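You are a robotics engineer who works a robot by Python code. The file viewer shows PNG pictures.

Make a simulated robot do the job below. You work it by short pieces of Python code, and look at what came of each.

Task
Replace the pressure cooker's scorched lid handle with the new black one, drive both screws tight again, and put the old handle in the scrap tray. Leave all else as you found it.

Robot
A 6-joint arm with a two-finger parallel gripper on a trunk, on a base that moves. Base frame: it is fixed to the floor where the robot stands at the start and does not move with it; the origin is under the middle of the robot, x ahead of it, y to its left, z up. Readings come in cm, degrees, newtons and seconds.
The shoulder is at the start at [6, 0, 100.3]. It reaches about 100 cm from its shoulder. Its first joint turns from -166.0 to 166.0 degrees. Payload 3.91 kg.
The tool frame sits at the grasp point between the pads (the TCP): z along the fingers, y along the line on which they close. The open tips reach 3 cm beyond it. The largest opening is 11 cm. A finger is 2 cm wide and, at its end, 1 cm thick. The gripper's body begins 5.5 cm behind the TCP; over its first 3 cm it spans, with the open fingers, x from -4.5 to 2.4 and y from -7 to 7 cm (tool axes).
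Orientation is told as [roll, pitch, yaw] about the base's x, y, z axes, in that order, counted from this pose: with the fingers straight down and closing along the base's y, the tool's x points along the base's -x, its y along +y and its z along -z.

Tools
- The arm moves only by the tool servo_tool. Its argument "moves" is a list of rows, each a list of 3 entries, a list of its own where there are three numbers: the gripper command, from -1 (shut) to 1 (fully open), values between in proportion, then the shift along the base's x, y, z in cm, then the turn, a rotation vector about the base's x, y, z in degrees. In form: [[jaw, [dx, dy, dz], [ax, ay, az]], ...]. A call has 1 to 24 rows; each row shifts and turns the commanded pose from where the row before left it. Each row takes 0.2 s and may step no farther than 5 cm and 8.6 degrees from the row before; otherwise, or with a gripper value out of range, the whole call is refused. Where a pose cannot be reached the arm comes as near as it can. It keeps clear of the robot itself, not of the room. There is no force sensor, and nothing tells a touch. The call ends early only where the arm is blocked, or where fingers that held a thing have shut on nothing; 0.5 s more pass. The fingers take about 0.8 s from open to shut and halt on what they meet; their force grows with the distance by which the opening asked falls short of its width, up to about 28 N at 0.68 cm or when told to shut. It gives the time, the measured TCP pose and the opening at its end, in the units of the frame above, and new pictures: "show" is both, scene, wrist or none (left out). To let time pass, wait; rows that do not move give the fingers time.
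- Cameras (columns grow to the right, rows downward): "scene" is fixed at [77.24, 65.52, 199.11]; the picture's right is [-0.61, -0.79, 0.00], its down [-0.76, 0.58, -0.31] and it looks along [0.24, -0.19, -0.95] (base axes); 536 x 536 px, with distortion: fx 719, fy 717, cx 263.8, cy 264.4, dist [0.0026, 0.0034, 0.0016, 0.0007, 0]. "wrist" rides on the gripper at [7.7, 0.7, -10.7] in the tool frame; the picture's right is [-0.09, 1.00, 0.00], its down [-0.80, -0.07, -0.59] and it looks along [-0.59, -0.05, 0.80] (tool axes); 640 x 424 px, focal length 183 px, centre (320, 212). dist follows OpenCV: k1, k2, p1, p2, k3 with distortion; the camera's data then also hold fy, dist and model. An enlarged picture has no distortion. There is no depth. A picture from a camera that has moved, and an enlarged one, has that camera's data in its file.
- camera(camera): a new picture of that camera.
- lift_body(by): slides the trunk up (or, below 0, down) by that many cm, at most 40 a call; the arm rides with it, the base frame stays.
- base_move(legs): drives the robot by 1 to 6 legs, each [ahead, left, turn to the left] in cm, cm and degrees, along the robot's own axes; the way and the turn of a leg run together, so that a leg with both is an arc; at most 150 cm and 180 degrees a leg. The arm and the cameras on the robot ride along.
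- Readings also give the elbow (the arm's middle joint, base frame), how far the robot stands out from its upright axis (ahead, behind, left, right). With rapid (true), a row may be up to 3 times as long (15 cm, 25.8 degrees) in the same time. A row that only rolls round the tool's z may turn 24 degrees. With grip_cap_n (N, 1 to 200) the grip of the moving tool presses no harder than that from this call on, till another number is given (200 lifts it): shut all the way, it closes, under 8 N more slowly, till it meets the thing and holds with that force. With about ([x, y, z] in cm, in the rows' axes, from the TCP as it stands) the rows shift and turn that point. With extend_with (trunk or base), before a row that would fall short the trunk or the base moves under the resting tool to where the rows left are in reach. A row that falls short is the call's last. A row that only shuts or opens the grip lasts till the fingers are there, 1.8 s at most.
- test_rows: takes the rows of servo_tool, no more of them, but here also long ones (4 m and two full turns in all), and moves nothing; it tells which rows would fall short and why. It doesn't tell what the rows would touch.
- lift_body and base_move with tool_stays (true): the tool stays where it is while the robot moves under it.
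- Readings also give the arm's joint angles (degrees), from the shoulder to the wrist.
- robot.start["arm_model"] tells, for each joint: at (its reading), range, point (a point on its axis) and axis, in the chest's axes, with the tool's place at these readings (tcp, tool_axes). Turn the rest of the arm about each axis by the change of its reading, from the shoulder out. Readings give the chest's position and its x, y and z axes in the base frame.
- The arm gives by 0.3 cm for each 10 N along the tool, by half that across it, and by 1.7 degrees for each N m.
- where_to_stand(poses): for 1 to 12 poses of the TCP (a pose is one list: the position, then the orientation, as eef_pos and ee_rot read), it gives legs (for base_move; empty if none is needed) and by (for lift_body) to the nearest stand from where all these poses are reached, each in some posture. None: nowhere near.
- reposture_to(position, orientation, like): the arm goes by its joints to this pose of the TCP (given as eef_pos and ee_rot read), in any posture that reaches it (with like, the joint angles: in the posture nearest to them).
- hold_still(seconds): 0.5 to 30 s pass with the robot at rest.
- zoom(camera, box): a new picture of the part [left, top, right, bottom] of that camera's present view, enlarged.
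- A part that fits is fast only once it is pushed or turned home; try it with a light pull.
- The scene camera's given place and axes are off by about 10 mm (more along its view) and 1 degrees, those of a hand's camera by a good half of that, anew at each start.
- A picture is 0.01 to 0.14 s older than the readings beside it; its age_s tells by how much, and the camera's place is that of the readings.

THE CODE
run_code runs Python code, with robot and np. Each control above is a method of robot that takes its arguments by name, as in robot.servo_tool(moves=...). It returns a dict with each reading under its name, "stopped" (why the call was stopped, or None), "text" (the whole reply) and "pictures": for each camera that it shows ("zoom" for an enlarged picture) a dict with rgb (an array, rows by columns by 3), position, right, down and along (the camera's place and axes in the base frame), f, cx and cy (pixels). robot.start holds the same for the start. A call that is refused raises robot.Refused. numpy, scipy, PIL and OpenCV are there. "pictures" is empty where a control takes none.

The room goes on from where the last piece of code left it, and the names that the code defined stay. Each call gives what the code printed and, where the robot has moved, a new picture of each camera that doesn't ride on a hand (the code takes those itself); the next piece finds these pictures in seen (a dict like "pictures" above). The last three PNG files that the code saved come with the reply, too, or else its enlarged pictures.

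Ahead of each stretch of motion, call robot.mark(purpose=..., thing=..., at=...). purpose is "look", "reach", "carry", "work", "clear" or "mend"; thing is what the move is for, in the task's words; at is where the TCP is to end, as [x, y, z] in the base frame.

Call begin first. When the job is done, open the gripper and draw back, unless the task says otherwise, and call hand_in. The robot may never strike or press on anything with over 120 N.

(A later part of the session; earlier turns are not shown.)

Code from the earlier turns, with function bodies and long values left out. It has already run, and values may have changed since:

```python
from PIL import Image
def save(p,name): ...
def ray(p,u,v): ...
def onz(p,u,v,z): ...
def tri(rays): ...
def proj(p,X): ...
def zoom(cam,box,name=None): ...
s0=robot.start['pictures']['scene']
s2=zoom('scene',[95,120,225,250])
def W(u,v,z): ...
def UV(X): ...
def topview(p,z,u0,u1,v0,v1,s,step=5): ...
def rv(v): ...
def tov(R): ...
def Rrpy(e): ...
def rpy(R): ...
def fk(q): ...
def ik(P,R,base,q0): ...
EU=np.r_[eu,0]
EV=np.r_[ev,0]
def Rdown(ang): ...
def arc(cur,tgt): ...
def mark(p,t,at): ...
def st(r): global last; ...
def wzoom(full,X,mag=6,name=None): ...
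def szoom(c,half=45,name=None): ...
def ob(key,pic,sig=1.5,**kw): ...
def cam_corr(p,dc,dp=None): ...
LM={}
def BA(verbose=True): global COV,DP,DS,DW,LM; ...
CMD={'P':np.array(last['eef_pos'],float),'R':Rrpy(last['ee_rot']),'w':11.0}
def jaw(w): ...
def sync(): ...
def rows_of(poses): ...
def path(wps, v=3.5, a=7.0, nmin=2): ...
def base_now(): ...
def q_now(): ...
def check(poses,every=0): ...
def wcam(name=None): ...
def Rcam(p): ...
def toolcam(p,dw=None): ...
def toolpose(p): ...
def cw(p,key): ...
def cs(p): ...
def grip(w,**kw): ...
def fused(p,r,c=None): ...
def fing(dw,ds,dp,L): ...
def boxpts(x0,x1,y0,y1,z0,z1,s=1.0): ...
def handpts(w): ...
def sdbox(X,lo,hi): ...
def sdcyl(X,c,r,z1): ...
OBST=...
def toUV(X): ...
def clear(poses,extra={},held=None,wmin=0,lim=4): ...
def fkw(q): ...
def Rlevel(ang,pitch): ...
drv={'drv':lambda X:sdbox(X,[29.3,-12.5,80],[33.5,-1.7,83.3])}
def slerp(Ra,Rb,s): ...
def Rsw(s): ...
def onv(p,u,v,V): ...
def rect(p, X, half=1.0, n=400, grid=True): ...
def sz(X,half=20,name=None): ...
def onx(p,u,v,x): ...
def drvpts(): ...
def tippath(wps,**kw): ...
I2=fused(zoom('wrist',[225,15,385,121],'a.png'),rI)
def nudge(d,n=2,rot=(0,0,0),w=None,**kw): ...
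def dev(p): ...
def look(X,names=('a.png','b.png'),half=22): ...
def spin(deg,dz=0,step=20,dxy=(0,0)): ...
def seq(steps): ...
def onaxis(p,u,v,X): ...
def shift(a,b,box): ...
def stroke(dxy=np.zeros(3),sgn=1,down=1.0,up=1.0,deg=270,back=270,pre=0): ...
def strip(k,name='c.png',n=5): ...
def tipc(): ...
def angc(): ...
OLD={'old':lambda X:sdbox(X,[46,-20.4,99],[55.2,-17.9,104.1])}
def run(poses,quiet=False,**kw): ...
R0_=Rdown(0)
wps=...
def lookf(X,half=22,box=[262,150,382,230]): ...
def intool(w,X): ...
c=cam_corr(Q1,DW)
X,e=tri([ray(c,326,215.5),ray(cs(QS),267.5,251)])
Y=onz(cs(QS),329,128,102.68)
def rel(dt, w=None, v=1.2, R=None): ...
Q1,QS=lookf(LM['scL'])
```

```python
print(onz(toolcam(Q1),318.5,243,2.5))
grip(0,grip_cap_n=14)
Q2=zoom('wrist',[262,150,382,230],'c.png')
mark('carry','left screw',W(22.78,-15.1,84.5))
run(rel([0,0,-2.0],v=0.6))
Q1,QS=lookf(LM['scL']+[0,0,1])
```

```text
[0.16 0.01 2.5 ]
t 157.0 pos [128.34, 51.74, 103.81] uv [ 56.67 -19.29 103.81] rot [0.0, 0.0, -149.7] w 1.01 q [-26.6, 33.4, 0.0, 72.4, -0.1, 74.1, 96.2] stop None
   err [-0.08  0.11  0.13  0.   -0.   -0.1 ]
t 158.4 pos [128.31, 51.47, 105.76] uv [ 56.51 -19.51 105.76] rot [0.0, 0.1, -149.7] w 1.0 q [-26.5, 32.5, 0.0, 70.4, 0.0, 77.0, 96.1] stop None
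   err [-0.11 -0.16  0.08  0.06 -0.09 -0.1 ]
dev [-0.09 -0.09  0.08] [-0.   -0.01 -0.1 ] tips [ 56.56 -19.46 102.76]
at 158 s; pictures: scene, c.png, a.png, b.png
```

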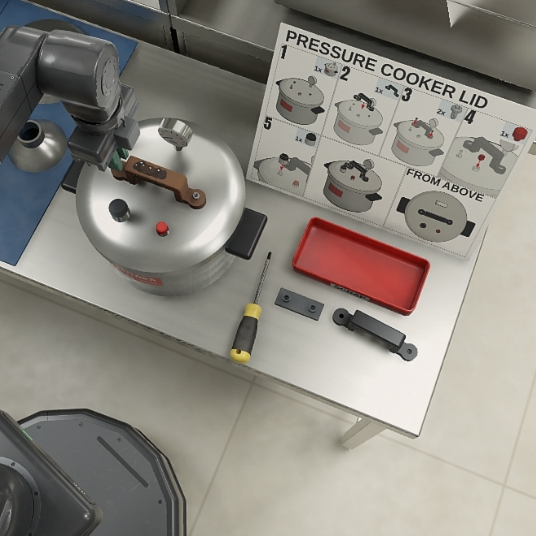

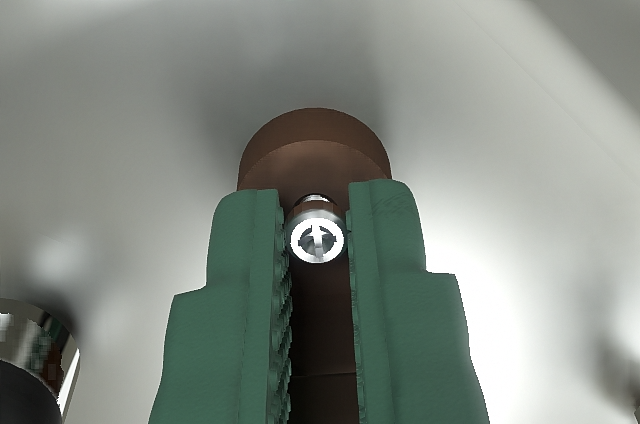

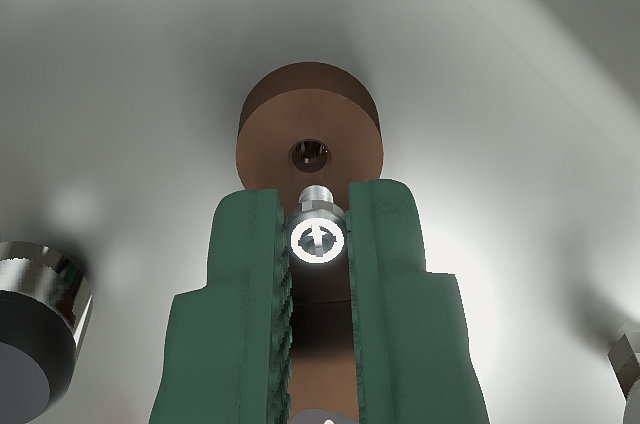

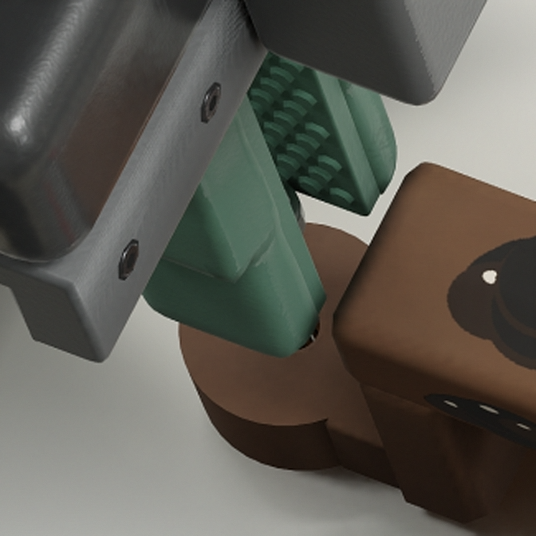

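```python
hd=onz(toolcam(Q1),317.5,241.5,2.52); tp=onx(toolcam(Q1),316,185,hd[0]+0.23); print(hd,tp)
print('hole',UV(onz(cam_corr(Q1,DW),310,155.5,100.3)))
SCR=np.array([hd[0],0,tp[2]])
R9=Rdown(90)
tgt=LM['sR']+[0,0,0.8]-R9@SCR
wps=[(W(56.5,-18,110.5),Rdown(2),0),(W(44,-14,110.5),Rdown(40),0),(W(27,-13.5,103),Rdown(82),0),(W(23,-15,92),R9,0),(tgt,R9,0)]
ps=path(wps,v=3.6,a=7.5); ok=check(ps); print(max(np.linalg.norm(r[1]) for r in rows_of(ps)))
scrpts=boxpts(-.5,.7,-.5,.5,2.5,4.1)
NEW={'new':lambda X:sdbox(X,[7,-16.6,80],[16.2,-13,84.95]),'newfoot':lambda X:sdbox(X,[4,-17,80],[19.3,-12.6,81.3])}
clear(ps,{**OLD,**drv,**NEW},held=scrpts,wmin=1)
if ok: run(ps)
Q1,QS=lookf(LM['sR']+[0,0,1],18)
```

```text
[ 0.17 -0.    2.52] [0.4  0.01 4.03]
hole [ 56.84 -19.36 100.3 ]
n 19 min [-26.67  26.13  65.8    0.02  58.53 -29.11] max [ 8.59 53.99 72.09  0.04 82.8  95.64] end [  8.59  53.99  67.52   0.02  58.53 -29.11] err 0.0 maxstep 11.1
3.858606955429466
{('fing', 'gauge'): (2.7, 0), ('fing', 'black'): (3.9, 0), ('fing', 'old'): (0.6, 0), ('held', 'old'): (1.1, 0), ('fing', 'tray'): (3.5, 18), ('fing', 'newfoot'): (2.6, 18), ('held', 'table'): (2.0, 18), ('held', 'newfoot'): (3.0, 18), ('fing', 'table'): (3.1, 18)}
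t 163.2 pos [97.08, 38.07, 85.99] uv [ 22.79 -15.26  85.99] rot [0.3, 0.2, -59.9] w 1.0 q [8.6, 53.8, 0.0, 67.6, 0.1, 58.8, -28.9] stop None
   err [ 0.    0.02 -0.06  0.33 -0.16 -0.3 ]
dev [-0.05  0.04  0.01] [ 0.33 -0.13 -0.28] tips [ 22.77 -15.21  83.06]
at 163 s; pictures: scene, a.png, b.png
```

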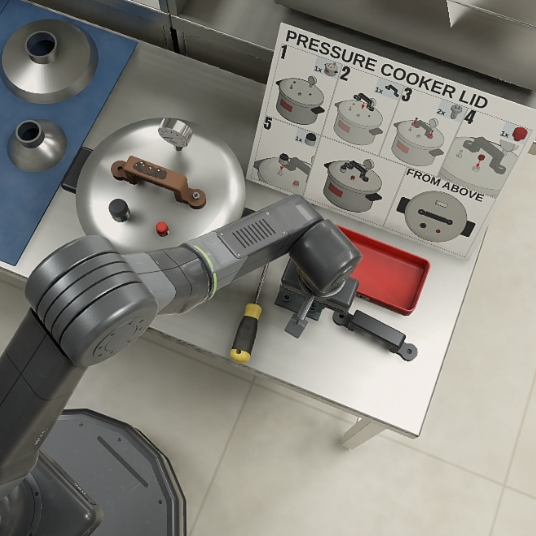

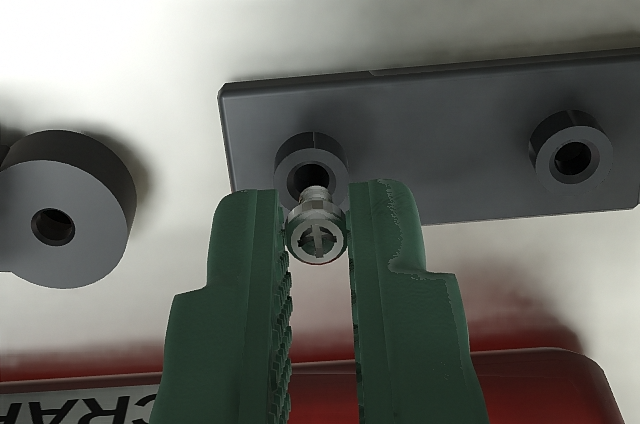

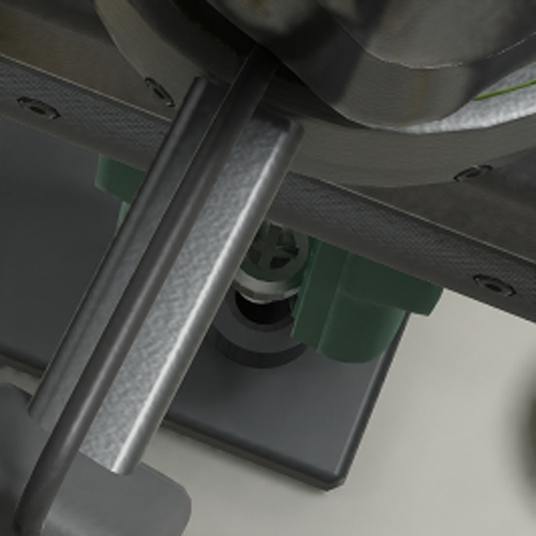

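```python
c=cam_corr(Q1,DW)
A=onz(c,311.5,181,81.22); B=onz(c,574,159.5,81.22); print(UV(A),UV(B),np.linalg.norm(A-B),intool(Q1,A),UV(onz(c,52.5,226,81.25)))
hd=onz(toolcam(Q1),317.5,243,2.52); tp=onx(toolcam(Q1),315.5,186,hd[0]+0.23); print(hd,tp)
P,R=toolpose(Q1); H=P+R@hd
print('head by scene',UV(onz(cs(QS),265,249,H[2])),UV(H),'socket by scene',UV(onz(cs(QS),262,305,81.22)))
```

```text
[ 22.69 -15.14  81.22] [ 27.46 -15.17  81.22] 4.775181749178932 [ 0.06 -0.1   4.84] [ 17.75 -15.59  81.25]
[ 0.15 -0.01  2.52] [ 0.38 -0.    4.05]
head by scene [ 22.89 -14.92  83.54] [ 22.77 -15.07  83.54] socket by scene [ 22.76 -14.95  81.22]
at 163 s; pictures: none, as the robot has not moved
```

```python
def insert(dx,dy,d1,d2):
    P,R=CMD['P'],CMD['R']
    return run([(P+R@[dx*0.8,dy*0.8,d1*0.35],R,0),(P+R@[dx,dy,d1*0.8],R,0),(P+R@[dx,dy,d1+d2*0.3],R,0),(P+R@[dx,dy,d1+d2*0.7],R,0),(P+R@[dx,dy,d1+d2],R,0)])
insert(-0.07,-0.11,0.8,0.6)
Q1,QS=lookf(LM['sR']+[0,0,1],18)
```

```text
t 164.4 pos [97.07, 37.94, 84.67] uv [ 22.72 -15.37  84.67] rot [0.3, 0.2, -59.8] w 1.0 q [8.6, 55.0, 0.0, 67.7, 0.1, 57.5, -28.9] stop None
   err [ 0.05  0.01  0.02  0.33 -0.16 -0.2 ]
dev [0.04 0.07 0.06] [ 0.32 -0.09 -0.27] tips [ 22.75 -15.29  81.71]
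at 164 s; pictures: scene, a.png, b.png
```

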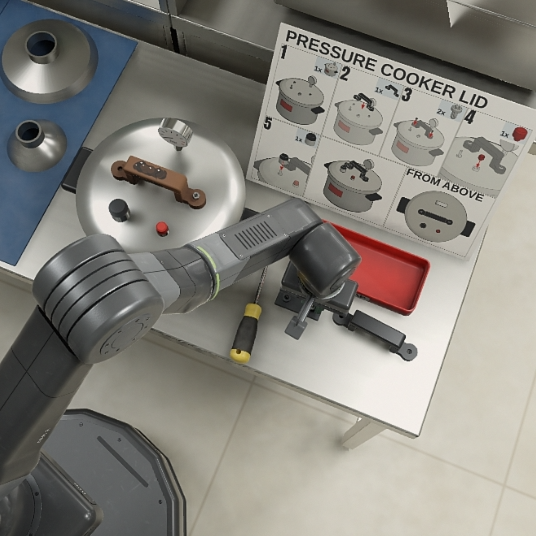

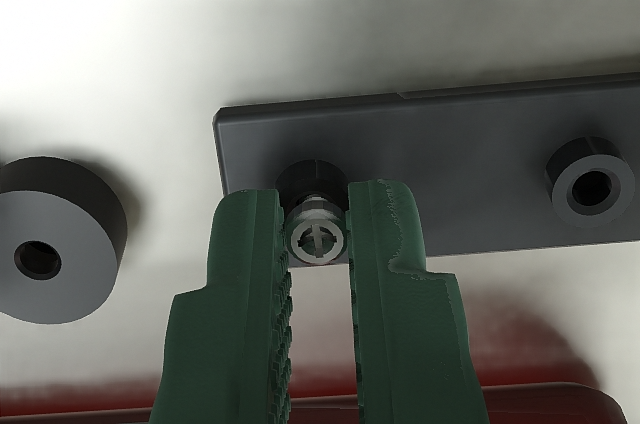

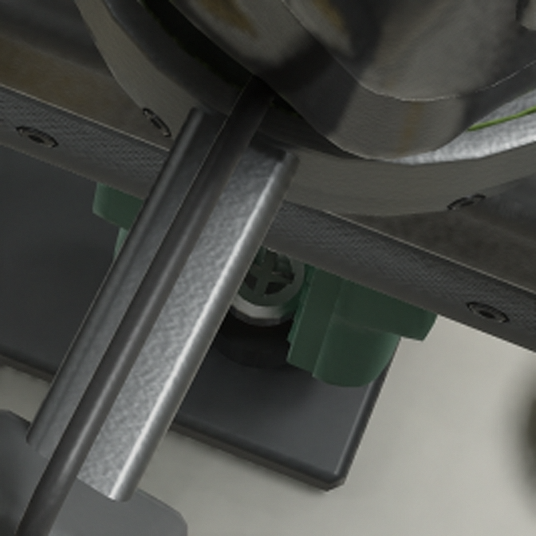

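```python
mark('clear','left screw',CMD['P']+[0,0,5])
grip(2.6); HOLD_R=(dict(CMD),fused(zoom('wrist',[262,150,382,230],'c.png'),last))
R18=Rdown(180)
mark('reach','right screw',W(44.25,-19.2,103.6))
wps=[(W(22.8,-15.2,90),Rdown(95),2.6),(W(26,-15.5,103),Rdown(140),2.6),(W(38,-18.3,109),Rdown(175),2.6),(W(44.0,-19.2,105.5),R18,2.6)]
ps=path(wps,v=3.6,a=7.5); ok=check(ps); clear(ps,{**OLD,**drv,**NEW})
if ok: run(ps)
Q1,QS=lookf(LM['scR'])
```

```text
t 165.2 pos [97.0, 37.94, 84.62] uv [ 22.66 -15.33  84.62] rot [0.3, 0.3, -59.8] w 2.59 q [8.6, 55.1, 0.0, 67.6, 0.2, 57.5, -28.9] stop None
   err [-0.02  0.01 -0.03  0.42 -0.11 -0.2 ]
n 16 min [-12.96  34.2   61.49   0.02  58.42 -98.46] max [  8.66  54.15  67.8    0.03  83.31 -30.37] end [-12.96  34.65  67.8    0.03  77.59 -97.55] err 0.0 maxstep 7.1
{('fing', 'table'): (3.0, 0), ('fing', 'tray'): (3.4, 0), ('fing', 'new'): (3.2, 0), ('fing', 'newfoot'): (2.0, 0), ('fing', 'gauge'): (2.5, 15), ('fing', 'old'): (0.8, 15), ('fing', 'red'): (3.9, 15)}
t 168.9 pos [117.56, 45.62, 105.42] uv [ 44.28 -19.11 105.42] rot [0.3, 0.3, 30.3] w 2.59 q [-13.3, 34.4, 0.0, 67.9, -0.3, 78.0, -97.0] stop None
   err [ 0.19  0.22 -0.08  0.11  0.41 -0.1 ]
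dev [0.16 0.19 0.02] [ 0.14  0.37 -0.11] tips [ 44.22 -19.11 102.52]
at 169 s; pictures: scene, c.png, a.png, b.png
```

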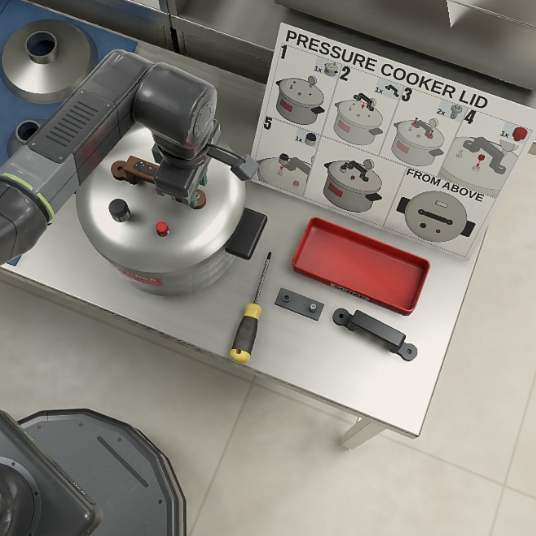

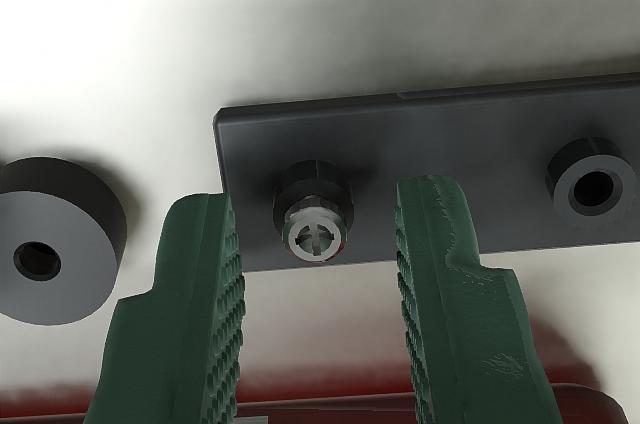

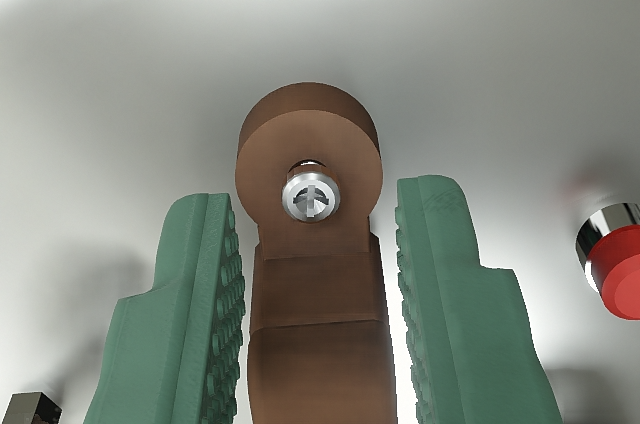

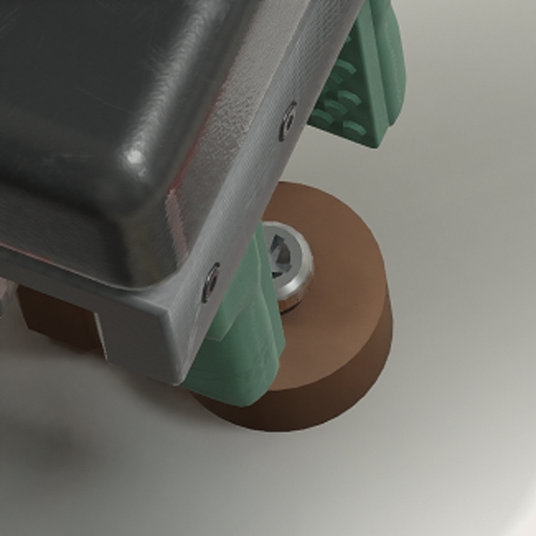

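```python
X=onz(cam_corr(Q1,DW),311.5,200,101.08); t=intool(Q1,X); print(UV(X),t)
run(rel([t[0]+0.03,t[1],t[2]-2.52]))
Q1,QS=lookf(LM['scR']); 
grip(0,grip_cap_n=14)
Q2=zoom('wrist',[262,150,382,230],'c.png')
mark('carry','right screw',W(27.57,-15.1,84.6))
run(rel([0,0,-0.5],v=0.4))
Q1,QS=lookf(LM['scR'])
```

```text
[ 44.32 -19.21 101.08] [-0.11 -0.11  4.44]
t 170.4 pos [117.64, 45.55, 103.61] uv [ 44.31 -19.21 103.61] rot [0.3, 0.2, 30.3] w 2.59 q [-13.3, 35.4, 0.0, 69.5, -0.2, 75.3, -97.0] stop None
   err [ 0.15  0.21  0.03  0.16  0.32 -0.1 ]
dev [0.14 0.17 0.08] [ 0.14  0.31 -0.13] tips [ 44.27 -19.22 100.67]
t 171.8 pos [117.47, 45.27, 103.58] uv [ 44.02 -19.37 103.58] rot [0.0, 0.1, 30.2] w 0.95 q [-13.2, 35.3, 0.0, 69.6, -0.1, 75.0, -97.1] stop None
   err [-0.02 -0.07 -0.   -0.05  0.08 -0.2 ]
t 172.7 pos [117.38, 45.44, 104.01] uv [ 44.03 -19.18 104.01] rot [0.0, 0.2, 30.3] w 0.95 q [-13.1, 35.1, 0.0, 69.2, -0.1, 75.7, -97.2] stop None
   err [-0.11  0.1  -0.07 -0.1   0.17 -0.1 ]
dev [-0.06  0.14  0.01] [-0.04  0.15 -0.12] tips [ 44.08 -19.16 101.09]
at 173 s; pictures: scene, c.png, a.png, b.png
```

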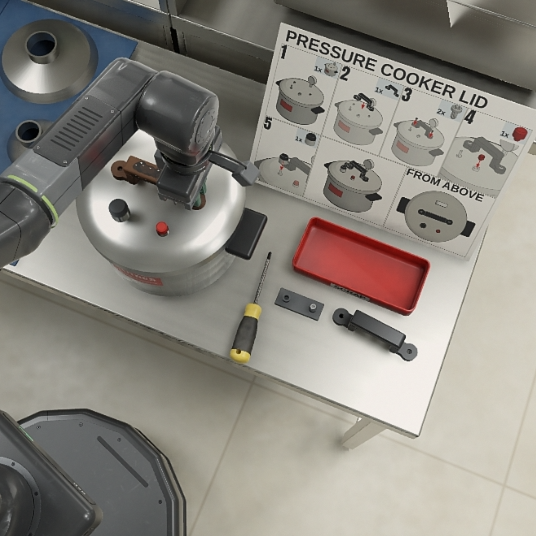

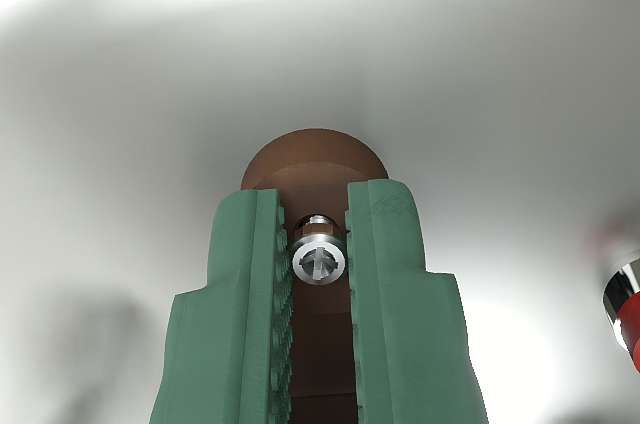

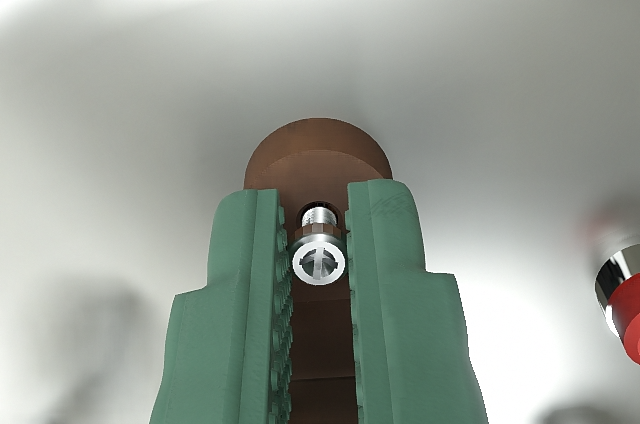

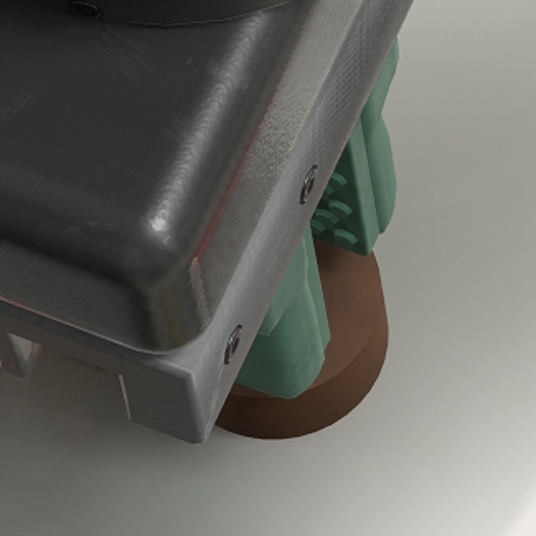

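```python
hd=onz(toolcam(Q1),319.5,264,2.5); print(hd)
SCR=np.array([hd[0],0,4.02])
tgt=LM['sL']+[0,0,0.8]-R18@SCR
wps=[(CMD['P']+[0,0,1.6],R18,0),(W(40,-18.2,107),R18,0),(W(29,-15.6,102),R18,0),(W(27.4,-15.1,92),R18,0),(tgt,R18,0)]
ps=path(wps,v=2.6,a=7.5); ok=check(ps)
clear(ps,{**OLD,**drv,**NEW},held=scrpts,wmin=1)
if ok: run(ps)
Q1,QS=lookf(LM['sL']+[0,0,1],18); c=szoom((160,180),55,'c.png')
```

```text
[-0.25 -0.01  2.5 ]
n 15 min [ -12.94   34.17   65.29    0.02   55.41 -115.33] max [  4.82  51.36  73.27   0.03  79.91 -97.57] end [   4.82   51.36   73.27    0.02   55.41 -115.33] err 0.0 maxstep 3.6
{('fing', 'pot'): (3.7, 0), ('fing', 'gauge'): (2.7, 0), ('fing', 'old'): (0.6, 0), ('body', 'gauge'): (3.7, 0), ('held', 'pot'): (2.6, 0), ('held', 'old'): (1.4, 0), ('fing', 'drv'): (1.5, 14), ('body', 'side'): (2.5, 14), ('held', 'drv'): (2.6, 14), ('fing', 'table'): (3.0, 14), ('fing', 'tray'): (3.0, 14), ('held', 'table'): (1.9, 14)}
t 176.2 pos [100.86, 40.88, 86.11] uv [ 27.47 -14.75  86.11] rot [0.1, 0.0, 30.2] w 0.95 q [4.7, 50.9, 0.0, 73.9, -0.1, 55.2, -115.0] stop None
   err [-0.05  0.39  0.07  0.09  0.05 -0.2 ]
dev [-0.07  0.27  0.06] [ 0.03  0.03 -0.24] tips [ 27.39 -14.84  83.1 ]
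at 176 s; pictures: scene, a.png, b.png, c.png
```

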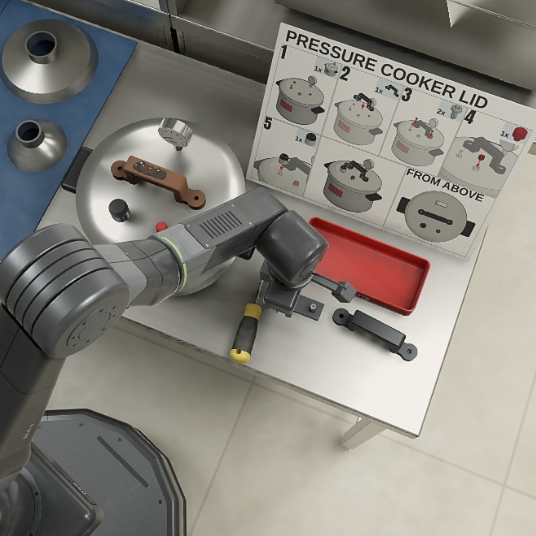

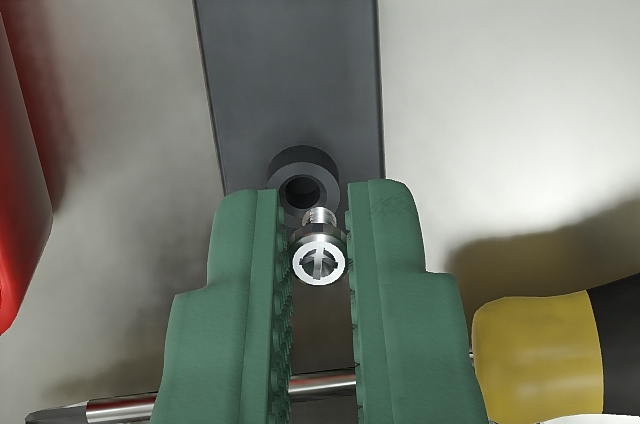

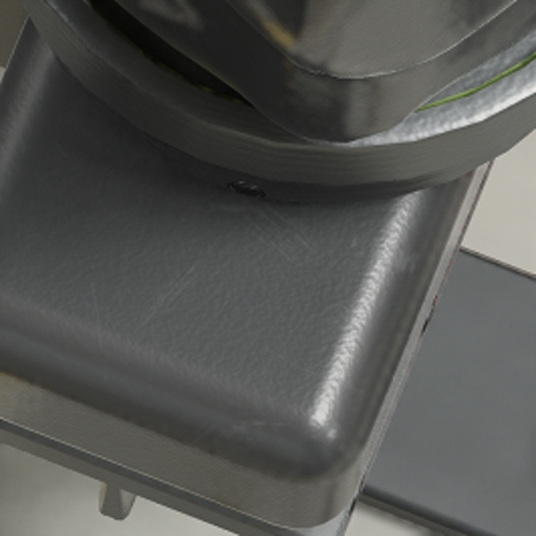

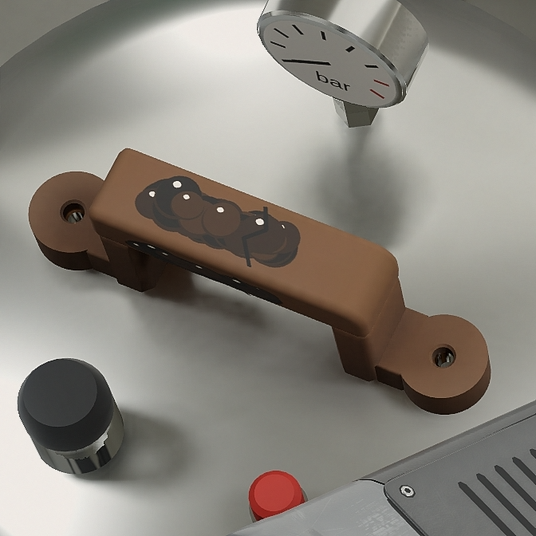

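```python
A=onz(cam_corr(Q1,DW),302,193,81.22); t=intool(Q1,A); print(UV(A),t)
tp=onz(toolcam(Q1),319.5,207,4.02); print(tp); SCR=tp-[0.23,0,0]
run(rel([t[0]-SCR[0],t[1]-SCR[1],t[2]-SCR[2]-0.15]))
Q1,QS=lookf(LM['sL']+[0,0,1],18)
```

```text
[ 27.57 -15.13  81.22] [-0.18 -0.3   4.88]
[-0.03  0.03  4.02]
t 177.1 pos [100.93, 40.29, 85.3] uv [ 27.23 -15.29  85.3 ] rot [0.1, 0.0, 30.2] w 0.95 q [4.6, 51.9, 0.0, 73.4, -0.1, 54.7, -114.9] stop None
   err [-0.08  0.12 -0.03  0.09  0.05 -0.2 ]
dev [-0.04  0.14 -0.  ] [ 0.06  0.04 -0.21] tips [ 27.28 -15.29  82.33]
at 177 s; pictures: scene, a.png, b.png
```

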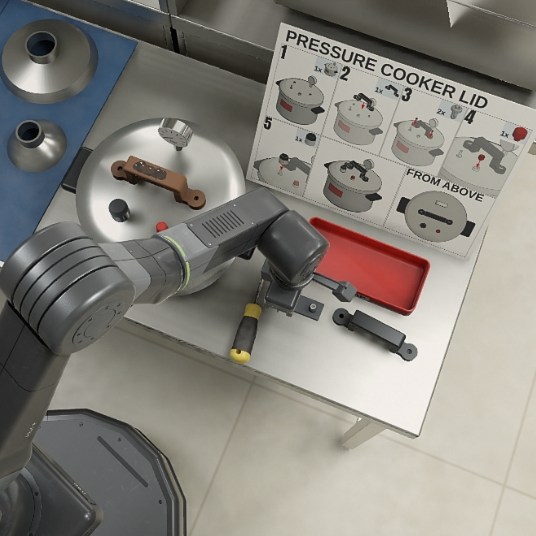

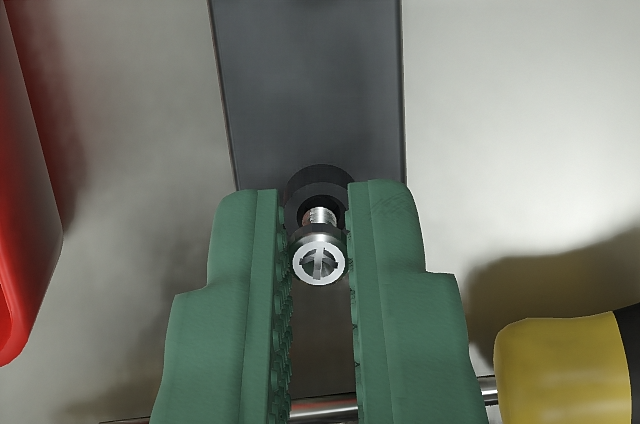

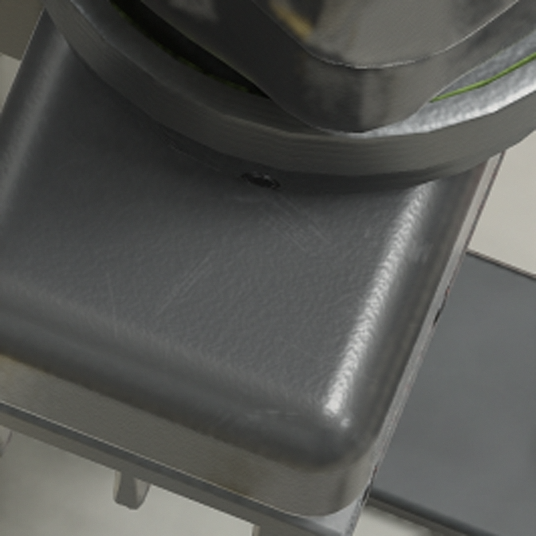

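```python
run(rel([0,0.02,0.72],v=0.5))
mark('clear','right screw',CMD['P']+[0,0,5])
grip(2.6); HOLD_L=(dict(CMD),fused(zoom('wrist',[262,110,412,230],'a.png'),last))
G,e=tri([ray(cs(s2),322,74),ray(cw(I2,'I'),538,262)]); print('gauge',UV(G),e)
so=szoom((160,180),55,'c.png')
for uv in [(127,150),(398,251),(366,332),(90,220)]: print(UV(onz(cs(so),*uv,103.9)))
print(UV(onz(cs(so),72.5,211,100.3)),UV(onz(cs(so),443,355,100.3)))
```

```text
t 178.0 pos [100.87, 40.27, 84.62] uv [ 27.17 -15.28  84.62] rot [0.1, 0.0, 30.2] w 0.95 q [4.7, 52.5, 0.0, 73.4, -0.1, 54.0, -115.0] stop None
   err [-0.13  0.08  0.01  0.09  0.05 -0.2 ]
t 178.8 pos [100.92, 40.25, 84.64] uv [ 27.21 -15.32  84.64] rot [0.1, 0.0, 30.2] w 2.58 q [4.6, 52.6, 0.0, 73.3, -0.1, 54.2, -115.0] stop None
   err [-0.08  0.06  0.03  0.09  0.05 -0.2 ]
gauge [ 50.6  -25.61 103.26] [np.float64(0.06498417518042308), np.float64(0.06498417518042267)]
[ 54.88 -20.39 103.9 ]
[ 45.98 -20.36 103.9 ]
[ 45.79 -17.59 103.9 ]
[ 54.92 -17.86 103.9 ]
[ 56.9 -19.3 100.3] [ 44.29 -19.12 100.3 ]
at 179 s; pictures: scene, a.png, c.png
```

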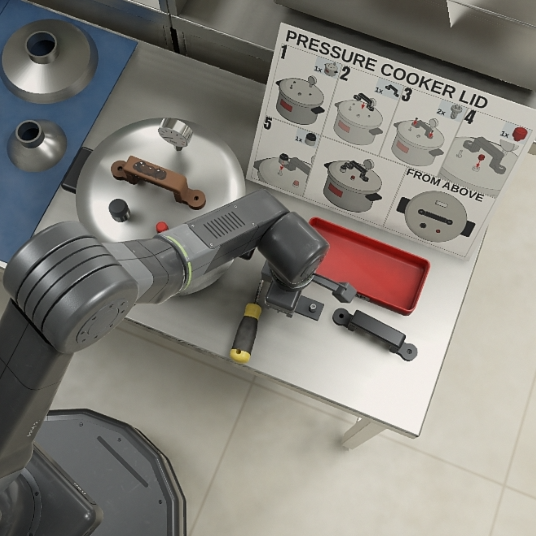

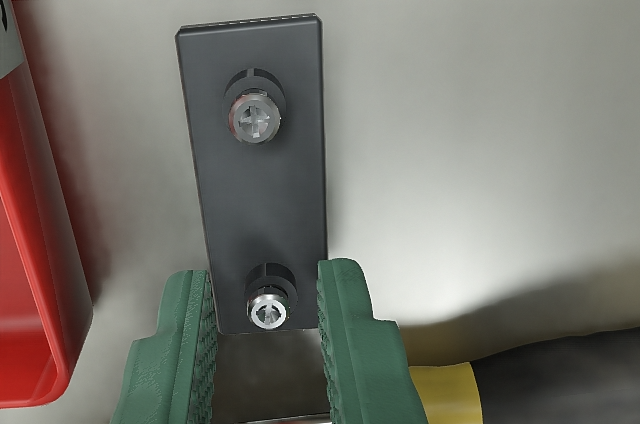

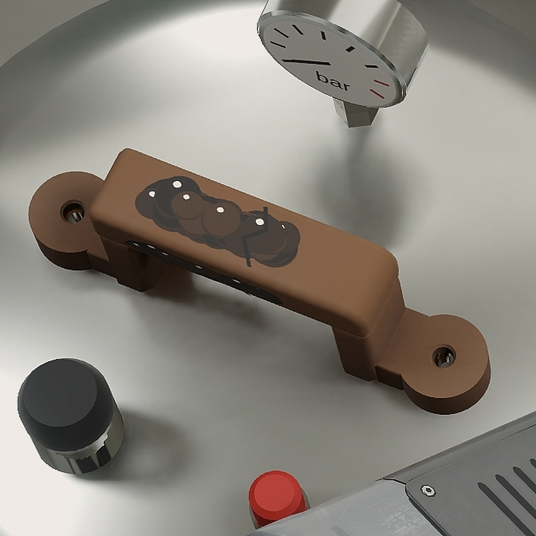

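```python
OBST['gauge']=lambda X:sdbox(X,[48.2,-27.9,98],[53,-25.4,105.7])
HG=(W(50.55,-19.25,104.9),Rdown(179.4))
mark('reach','old handle',HG[0])
wps=[(W(27.2,-15.3,90),R18,2.8),(W(29.5,-15.8,102.5),R18,4.6),(W(41,-18,109.8),R18,4.6),(W(50.2,-19.25,109),HG[1],4.6),(*HG,4.6)]
ps=path(wps,v=3.4); ok=check(ps); clear(ps,{**OLD,**drv,**NEW})
if ok: run(ps)
Q1,QS=lookf((LM['scL']+LM['scR'])/2,60,box=[230,115,420,241])
```

```text
n 15 min [ -19.99   31.54   63.6     0.02   55.54 -115.22] max [  4.71  51.64  72.87   0.04  83.73 -89.93] end [-19.99  33.29  70.65   0.04  76.09 -89.93] err 0.0 maxstep 4.7
{('fing', 'table'): (2.8, 0), ('fing', 'tray'): (2.1, 0), ('fing', 'drv'): (1.2, 0), ('body', 'side'): (2.6, 0), ('fing', 'old'): (0.9, 13), ('fing', 'gauge'): (1.8, 13), ('fing', 'black'): (1.8, 14), ('fing', 'pot'): (3.4, 14), ('fing', 'red'): (3.3, 14)}
t 182.3 pos [122.99, 48.88, 104.96] uv [ 50.61 -19.05 104.96] rot [0.3, -0.2, 29.7] w 4.49 q [-19.9, 33.0, 0.0, 70.9, 0.1, 76.3, -90.0] stop None
   err [-0.05  0.21  0.06  0.36 -0.03 -0.1 ]
dev [-0.02  0.18  0.02] [ 0.29 -0.03 -0.07] tips [ 50.63 -19.08 101.92]
at 182 s; pictures: scene, a.png, b.png
```

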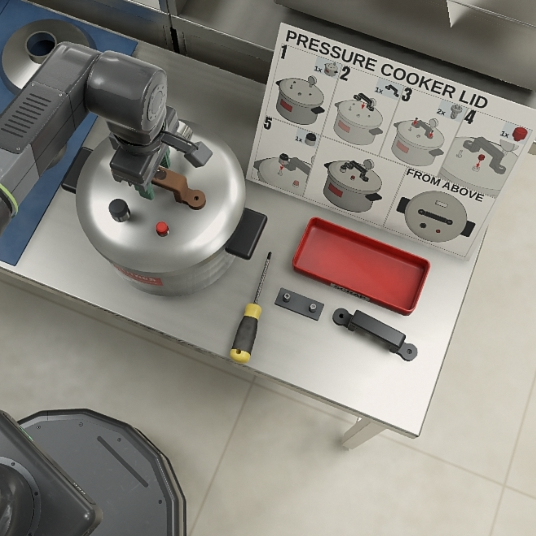

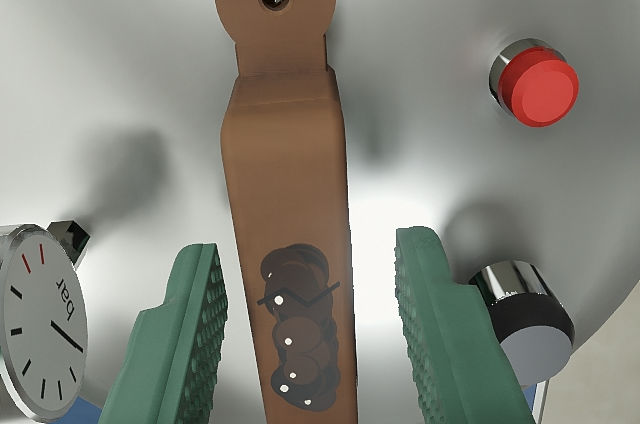

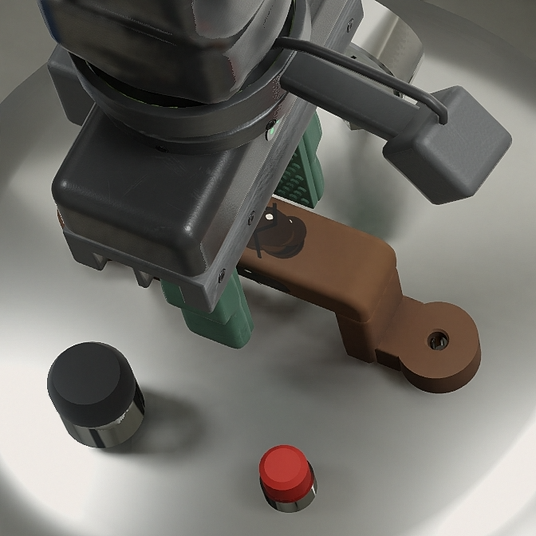

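```python
print([onz(toolcam(Q1),*uv,1.1) for uv in [(222,150),(346,150),(265,400),(357,400)]])
run([(CMD['P']+CMD['R']@[0,-0.08,0],CMD['R'],0),(CMD['P']+CMD['R']@[0,-0.08,0],CMD['R'],0)],grip_cap_n=200)
OLDSEAT=(dict(CMD),fused(zoom('wrist',[230,85,420,211],'c.png'),last))
mark('carry','old handle',W(17,-25,86.2))
run(rel([0,0,-2.5],v=0.8))
Q1,QS=lookf((LM['scL']+LM['scR'])/2,60,box=[230,85,420,211])
```

```text
[array([ 4.04, -1.45,  1.1 ]), array([3.82, 1.05, 1.1 ]), array([-2.89, -1.45,  1.1 ]), array([-3.12,  1.02,  1.1 ])]
t 183.4 pos [123.07, 48.74, 104.82] uv [ 50.61 -19.21 104.82] rot [0.2, 0.3, 29.7] w 2.5 q [-20.1, 33.1, 0.0, 71.0, -0.3, 75.9, -89.6] stop None
   err [-0.01  0.14 -0.08  0.03  0.36 -0.1 ]
t 184.8 pos [123.1, 48.73, 107.55] uv [ 50.63 -19.23 107.55] rot [0.3, 0.3, 29.7] w 2.5 q [-20.1, 32.1, 0.0, 68.1, -0.3, 79.9, -89.7] stop None
   err [ 0.02  0.13  0.15  0.12  0.41 -0.1 ]
dev [-0.02  0.07  0.12] [ 0.14  0.42 -0.09] tips [ 50.55 -19.24 104.52]
at 185 s; pictures: scene, c.png, a.png, b.png
```

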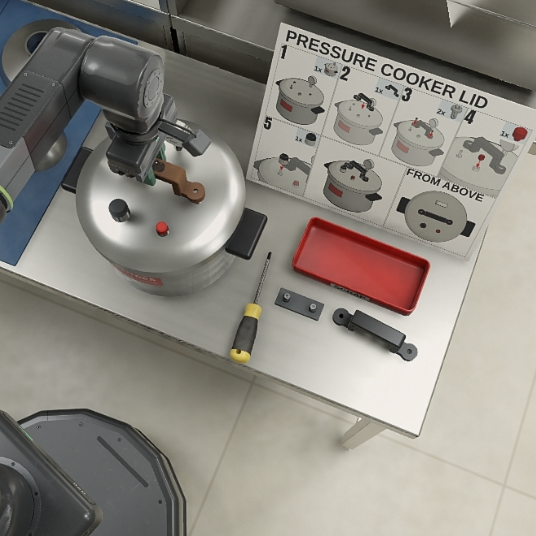

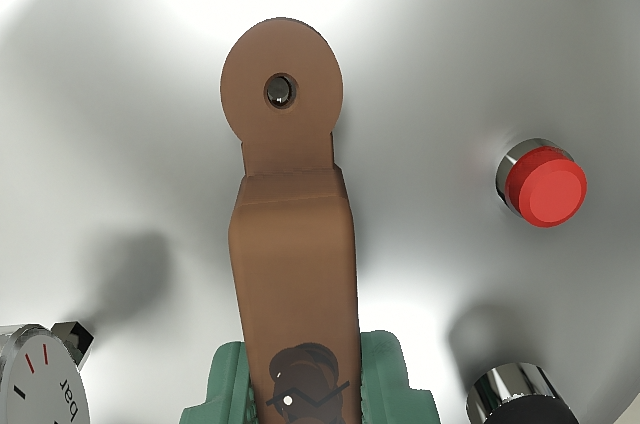

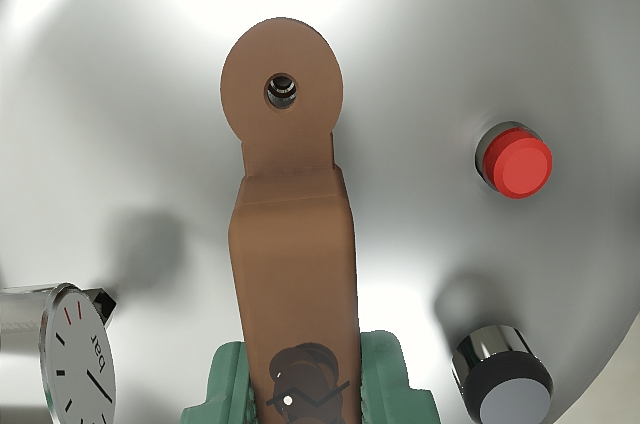

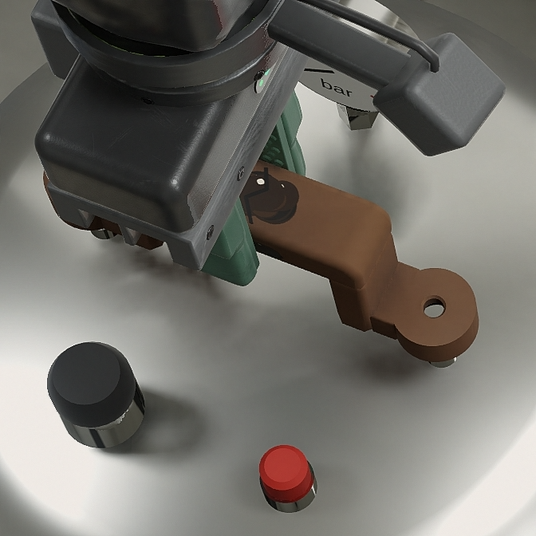

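```python
st_=szoom((362,265),80,'c.png')
cor=np.array([UV(onz(cs(s0),*uv,82.9)) for uv in [(311,216),(433,261),(412,315),(291,268)]]); print(cor,cor.mean(0))
tc=cor.mean(0); ta=np.degrees(np.arctan2((cor[0]+cor[3]-cor[1]-cor[2])[1],(cor[0]+cor[3]-cor[1]-cor[2])[0])); print(ta)
RT=Rdown(180+ta)
hpts=np.vstack([boxpts(-7.8,7.8,-1.45,1.45,4.5,5.8),boxpts(-4.6,4.6,-1.25,1.25,0.9,4.5)])
wps=[(W(46,-19.3,108.6),HG[1],0),(W(27,-22,106),RT,0),(W(tc[0]+0.7,tc[1],95),RT,0),(W(tc[0],tc[1]-0.1,88),RT,0),(W(tc[0],tc[1]-0.1,86.25),RT,0)]
ps=path(wps,v=3.2); ok=check(ps); clear(ps,{**drv,**NEW},held=hpts,wmin=2.5)
```

```text
[[ 28.79 -29.99  82.9 ]
 [  6.62 -29.97  82.9 ]
 [  7.02 -19.57  82.9 ]
 [ 28.59 -19.78  82.9 ]] [ 17.76 -24.83  82.9 ]
-0.30373201714790665
n 17 min [ -18.67   32.15   36.66    0.02   73.56 -118.66] max [  8.46  66.84  67.58   0.03  86.98 -91.25] end [   8.46   66.84   39.64    0.02   73.56 -118.66] err 0.0 maxstep 3.6
{('fing', 'gauge'): (3.0, 0), ('held', 'pot'): (2.4, 7), ('held', 'black'): (3.4, 1), ('fing', 'tray'): (0.3, 16), ('held', 'tray'): (-1.4, 15), ('held', 'table'): (0.5, 16), ('fing', 'table'): (3.3, 16)}
at 185 s; pictures: c.png
```

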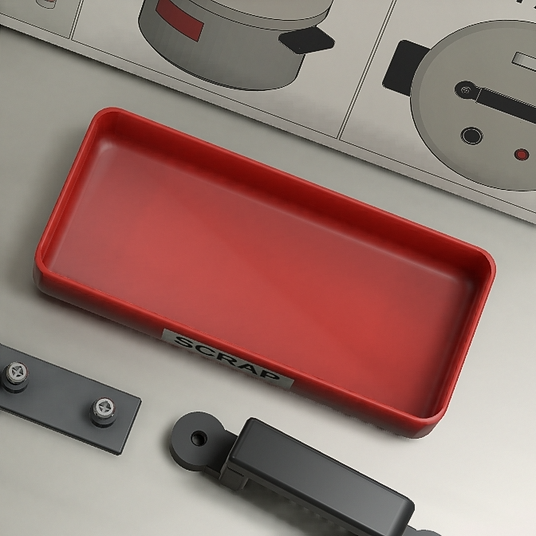

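```python
wps[-1]=(W(tc[0],tc[1]-0.1,86.12),RT,0)
mark('carry','old handle',wps[-1][0])
run(path(wps,v=3.2))
wcam('a.png')
PS=szoom((160,185),55,'b.png'); PL=sz(LM['scL']-[0,0,1],14); PR=sz(LM['scR']-[0,0,1],14)
Image.fromarray(np.hstack([PL['rgb'],PR['rgb']])).save('c.png')
```

```text
t 188.7 pos [97.49, 27.13, 86.22] uv [ 17.61 -24.9   86.22] rot [0.2, 0.2, 30.2] w 2.5 q [8.3, 66.7, 0.0, 39.8, -0.4, 73.5, -118.5] stop None
   err [-0.14 -0.05  0.1   0.08  0.27  0.1 ]
at 189 s; pictures: scene, a.png, b.png, c.png
```

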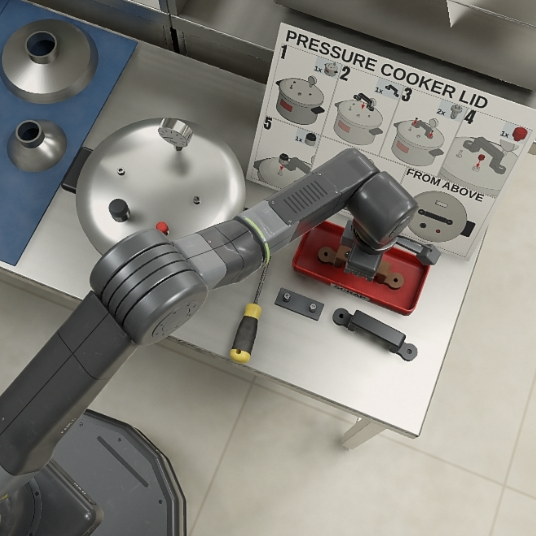

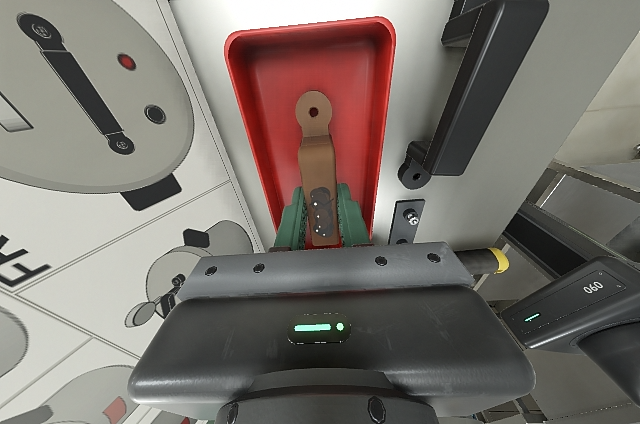

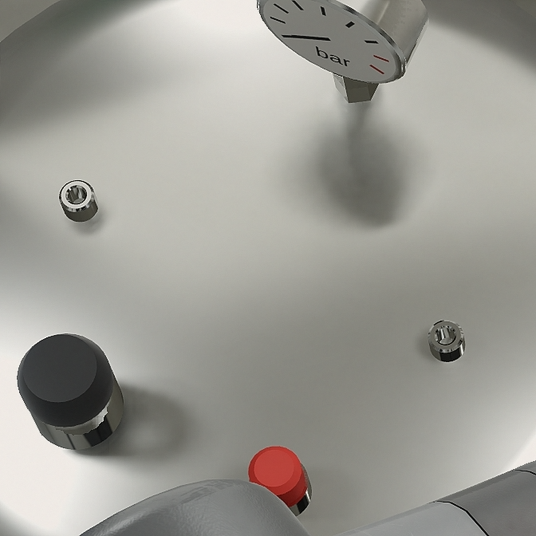

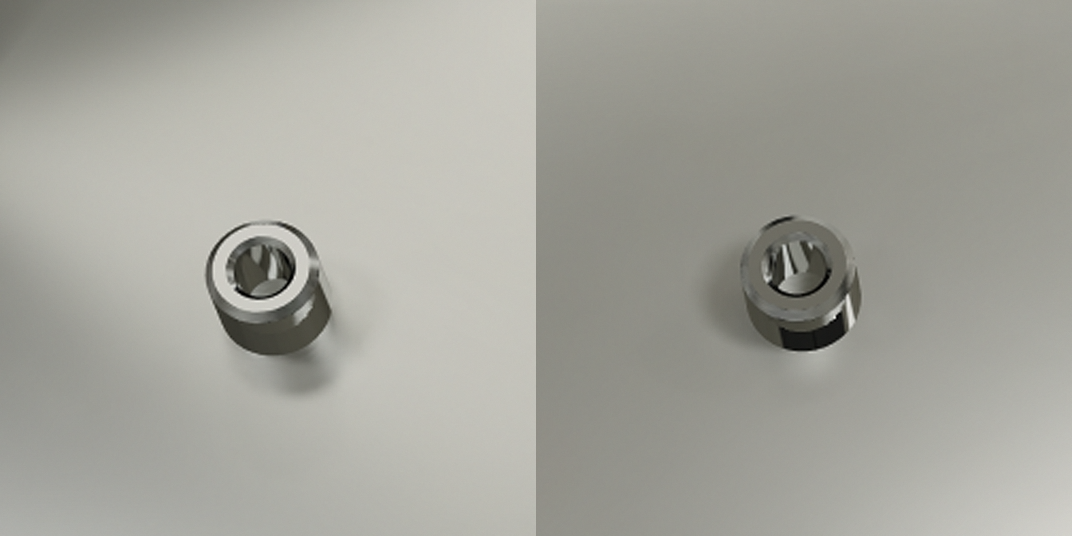

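```python
print(onaxis(cs(PL),261,267,LM['scL']),onaxis(cs(PR),797-536,265.5,LM['scR']))
mark('clear','old handle',CMD['P']+[0,0,4])
grip(4.5)
NC=(LM['h1']+LM['h2'])/2; dd=LM['h2']-LM['h1']; RN=Rdown(np.degrees(np.arctan2(dd@EV,dd@EU)))
NG=np.r_[NC[:2],85.8]-[0,0.08,0]
mark('reach','new handle',NG)
wps=[(CMD['P']+[0,0,3.6],RT,4.5),((CMD['P']+NG)/2+[0,0,4.8],slerp(RT,RN,.5),4.5),(NG+[0,0,3.6],RN,4.5),(NG,RN,4.5)]
ps=path(wps,v=2.4); ok=check(ps)
OT={'oldt':lambda X:sdbox(X,[13,-26.2,80],[22.3,-23.6,85.3])}
clear(ps,{**OT,**NEW})
if ok: run(ps)
Q1,QS=lookf(NC,60,box=[230,85,420,241])
```

```text
(np.float64(99.858), np.float64(0.001)) (np.float64(99.805), np.float64(0.008))
t 190.0 pos [97.68, 27.26, 86.14] uv [ 17.84 -24.89  86.14] rot [0.0, 0.0, 30.3] w 4.53 q [8.3, 66.6, 0.0, 40.2, 0.0, 73.1, -118.6] stop None
   err [ 0.05  0.08  0.02  0.   -0.    0.2 ]
n 10 min [   8.3    59.11   38.57    0.01   66.86 -121.1 ] max [  17.23   66.28   51.38    0.02   76.99 -118.13] end [  17.23   61.81   51.38    0.01   66.86 -120.78] err 0.0 maxstep 2.9
{('fing', 'tray'): (1.2, 0), ('fing', 'oldt'): (0.9, 0), ('fing', 'new'): (0.2, 8), ('fing', 'table'): (2.8, 9), ('fing', 'newfoot'): (1.5, 9)}
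t 192.4 pos [87.0, 32.72, 85.8] uv [ 11.39 -14.77  85.8 ] rot [0.2, -0.2, 23.3] w 4.53 q [17.3, 61.6, 0.0, 51.5, 0.0, 67.0, -120.8] stop None
   err [-0.2  -0.01 -0.    0.27 -0.11 -0.14]
dev [-0.13  0.03 -0.02] [ 0.29 -0.1  -0.14] tips [ 11.48 -14.76  82.78]
at 192 s; pictures: scene, a.png, b.png
```

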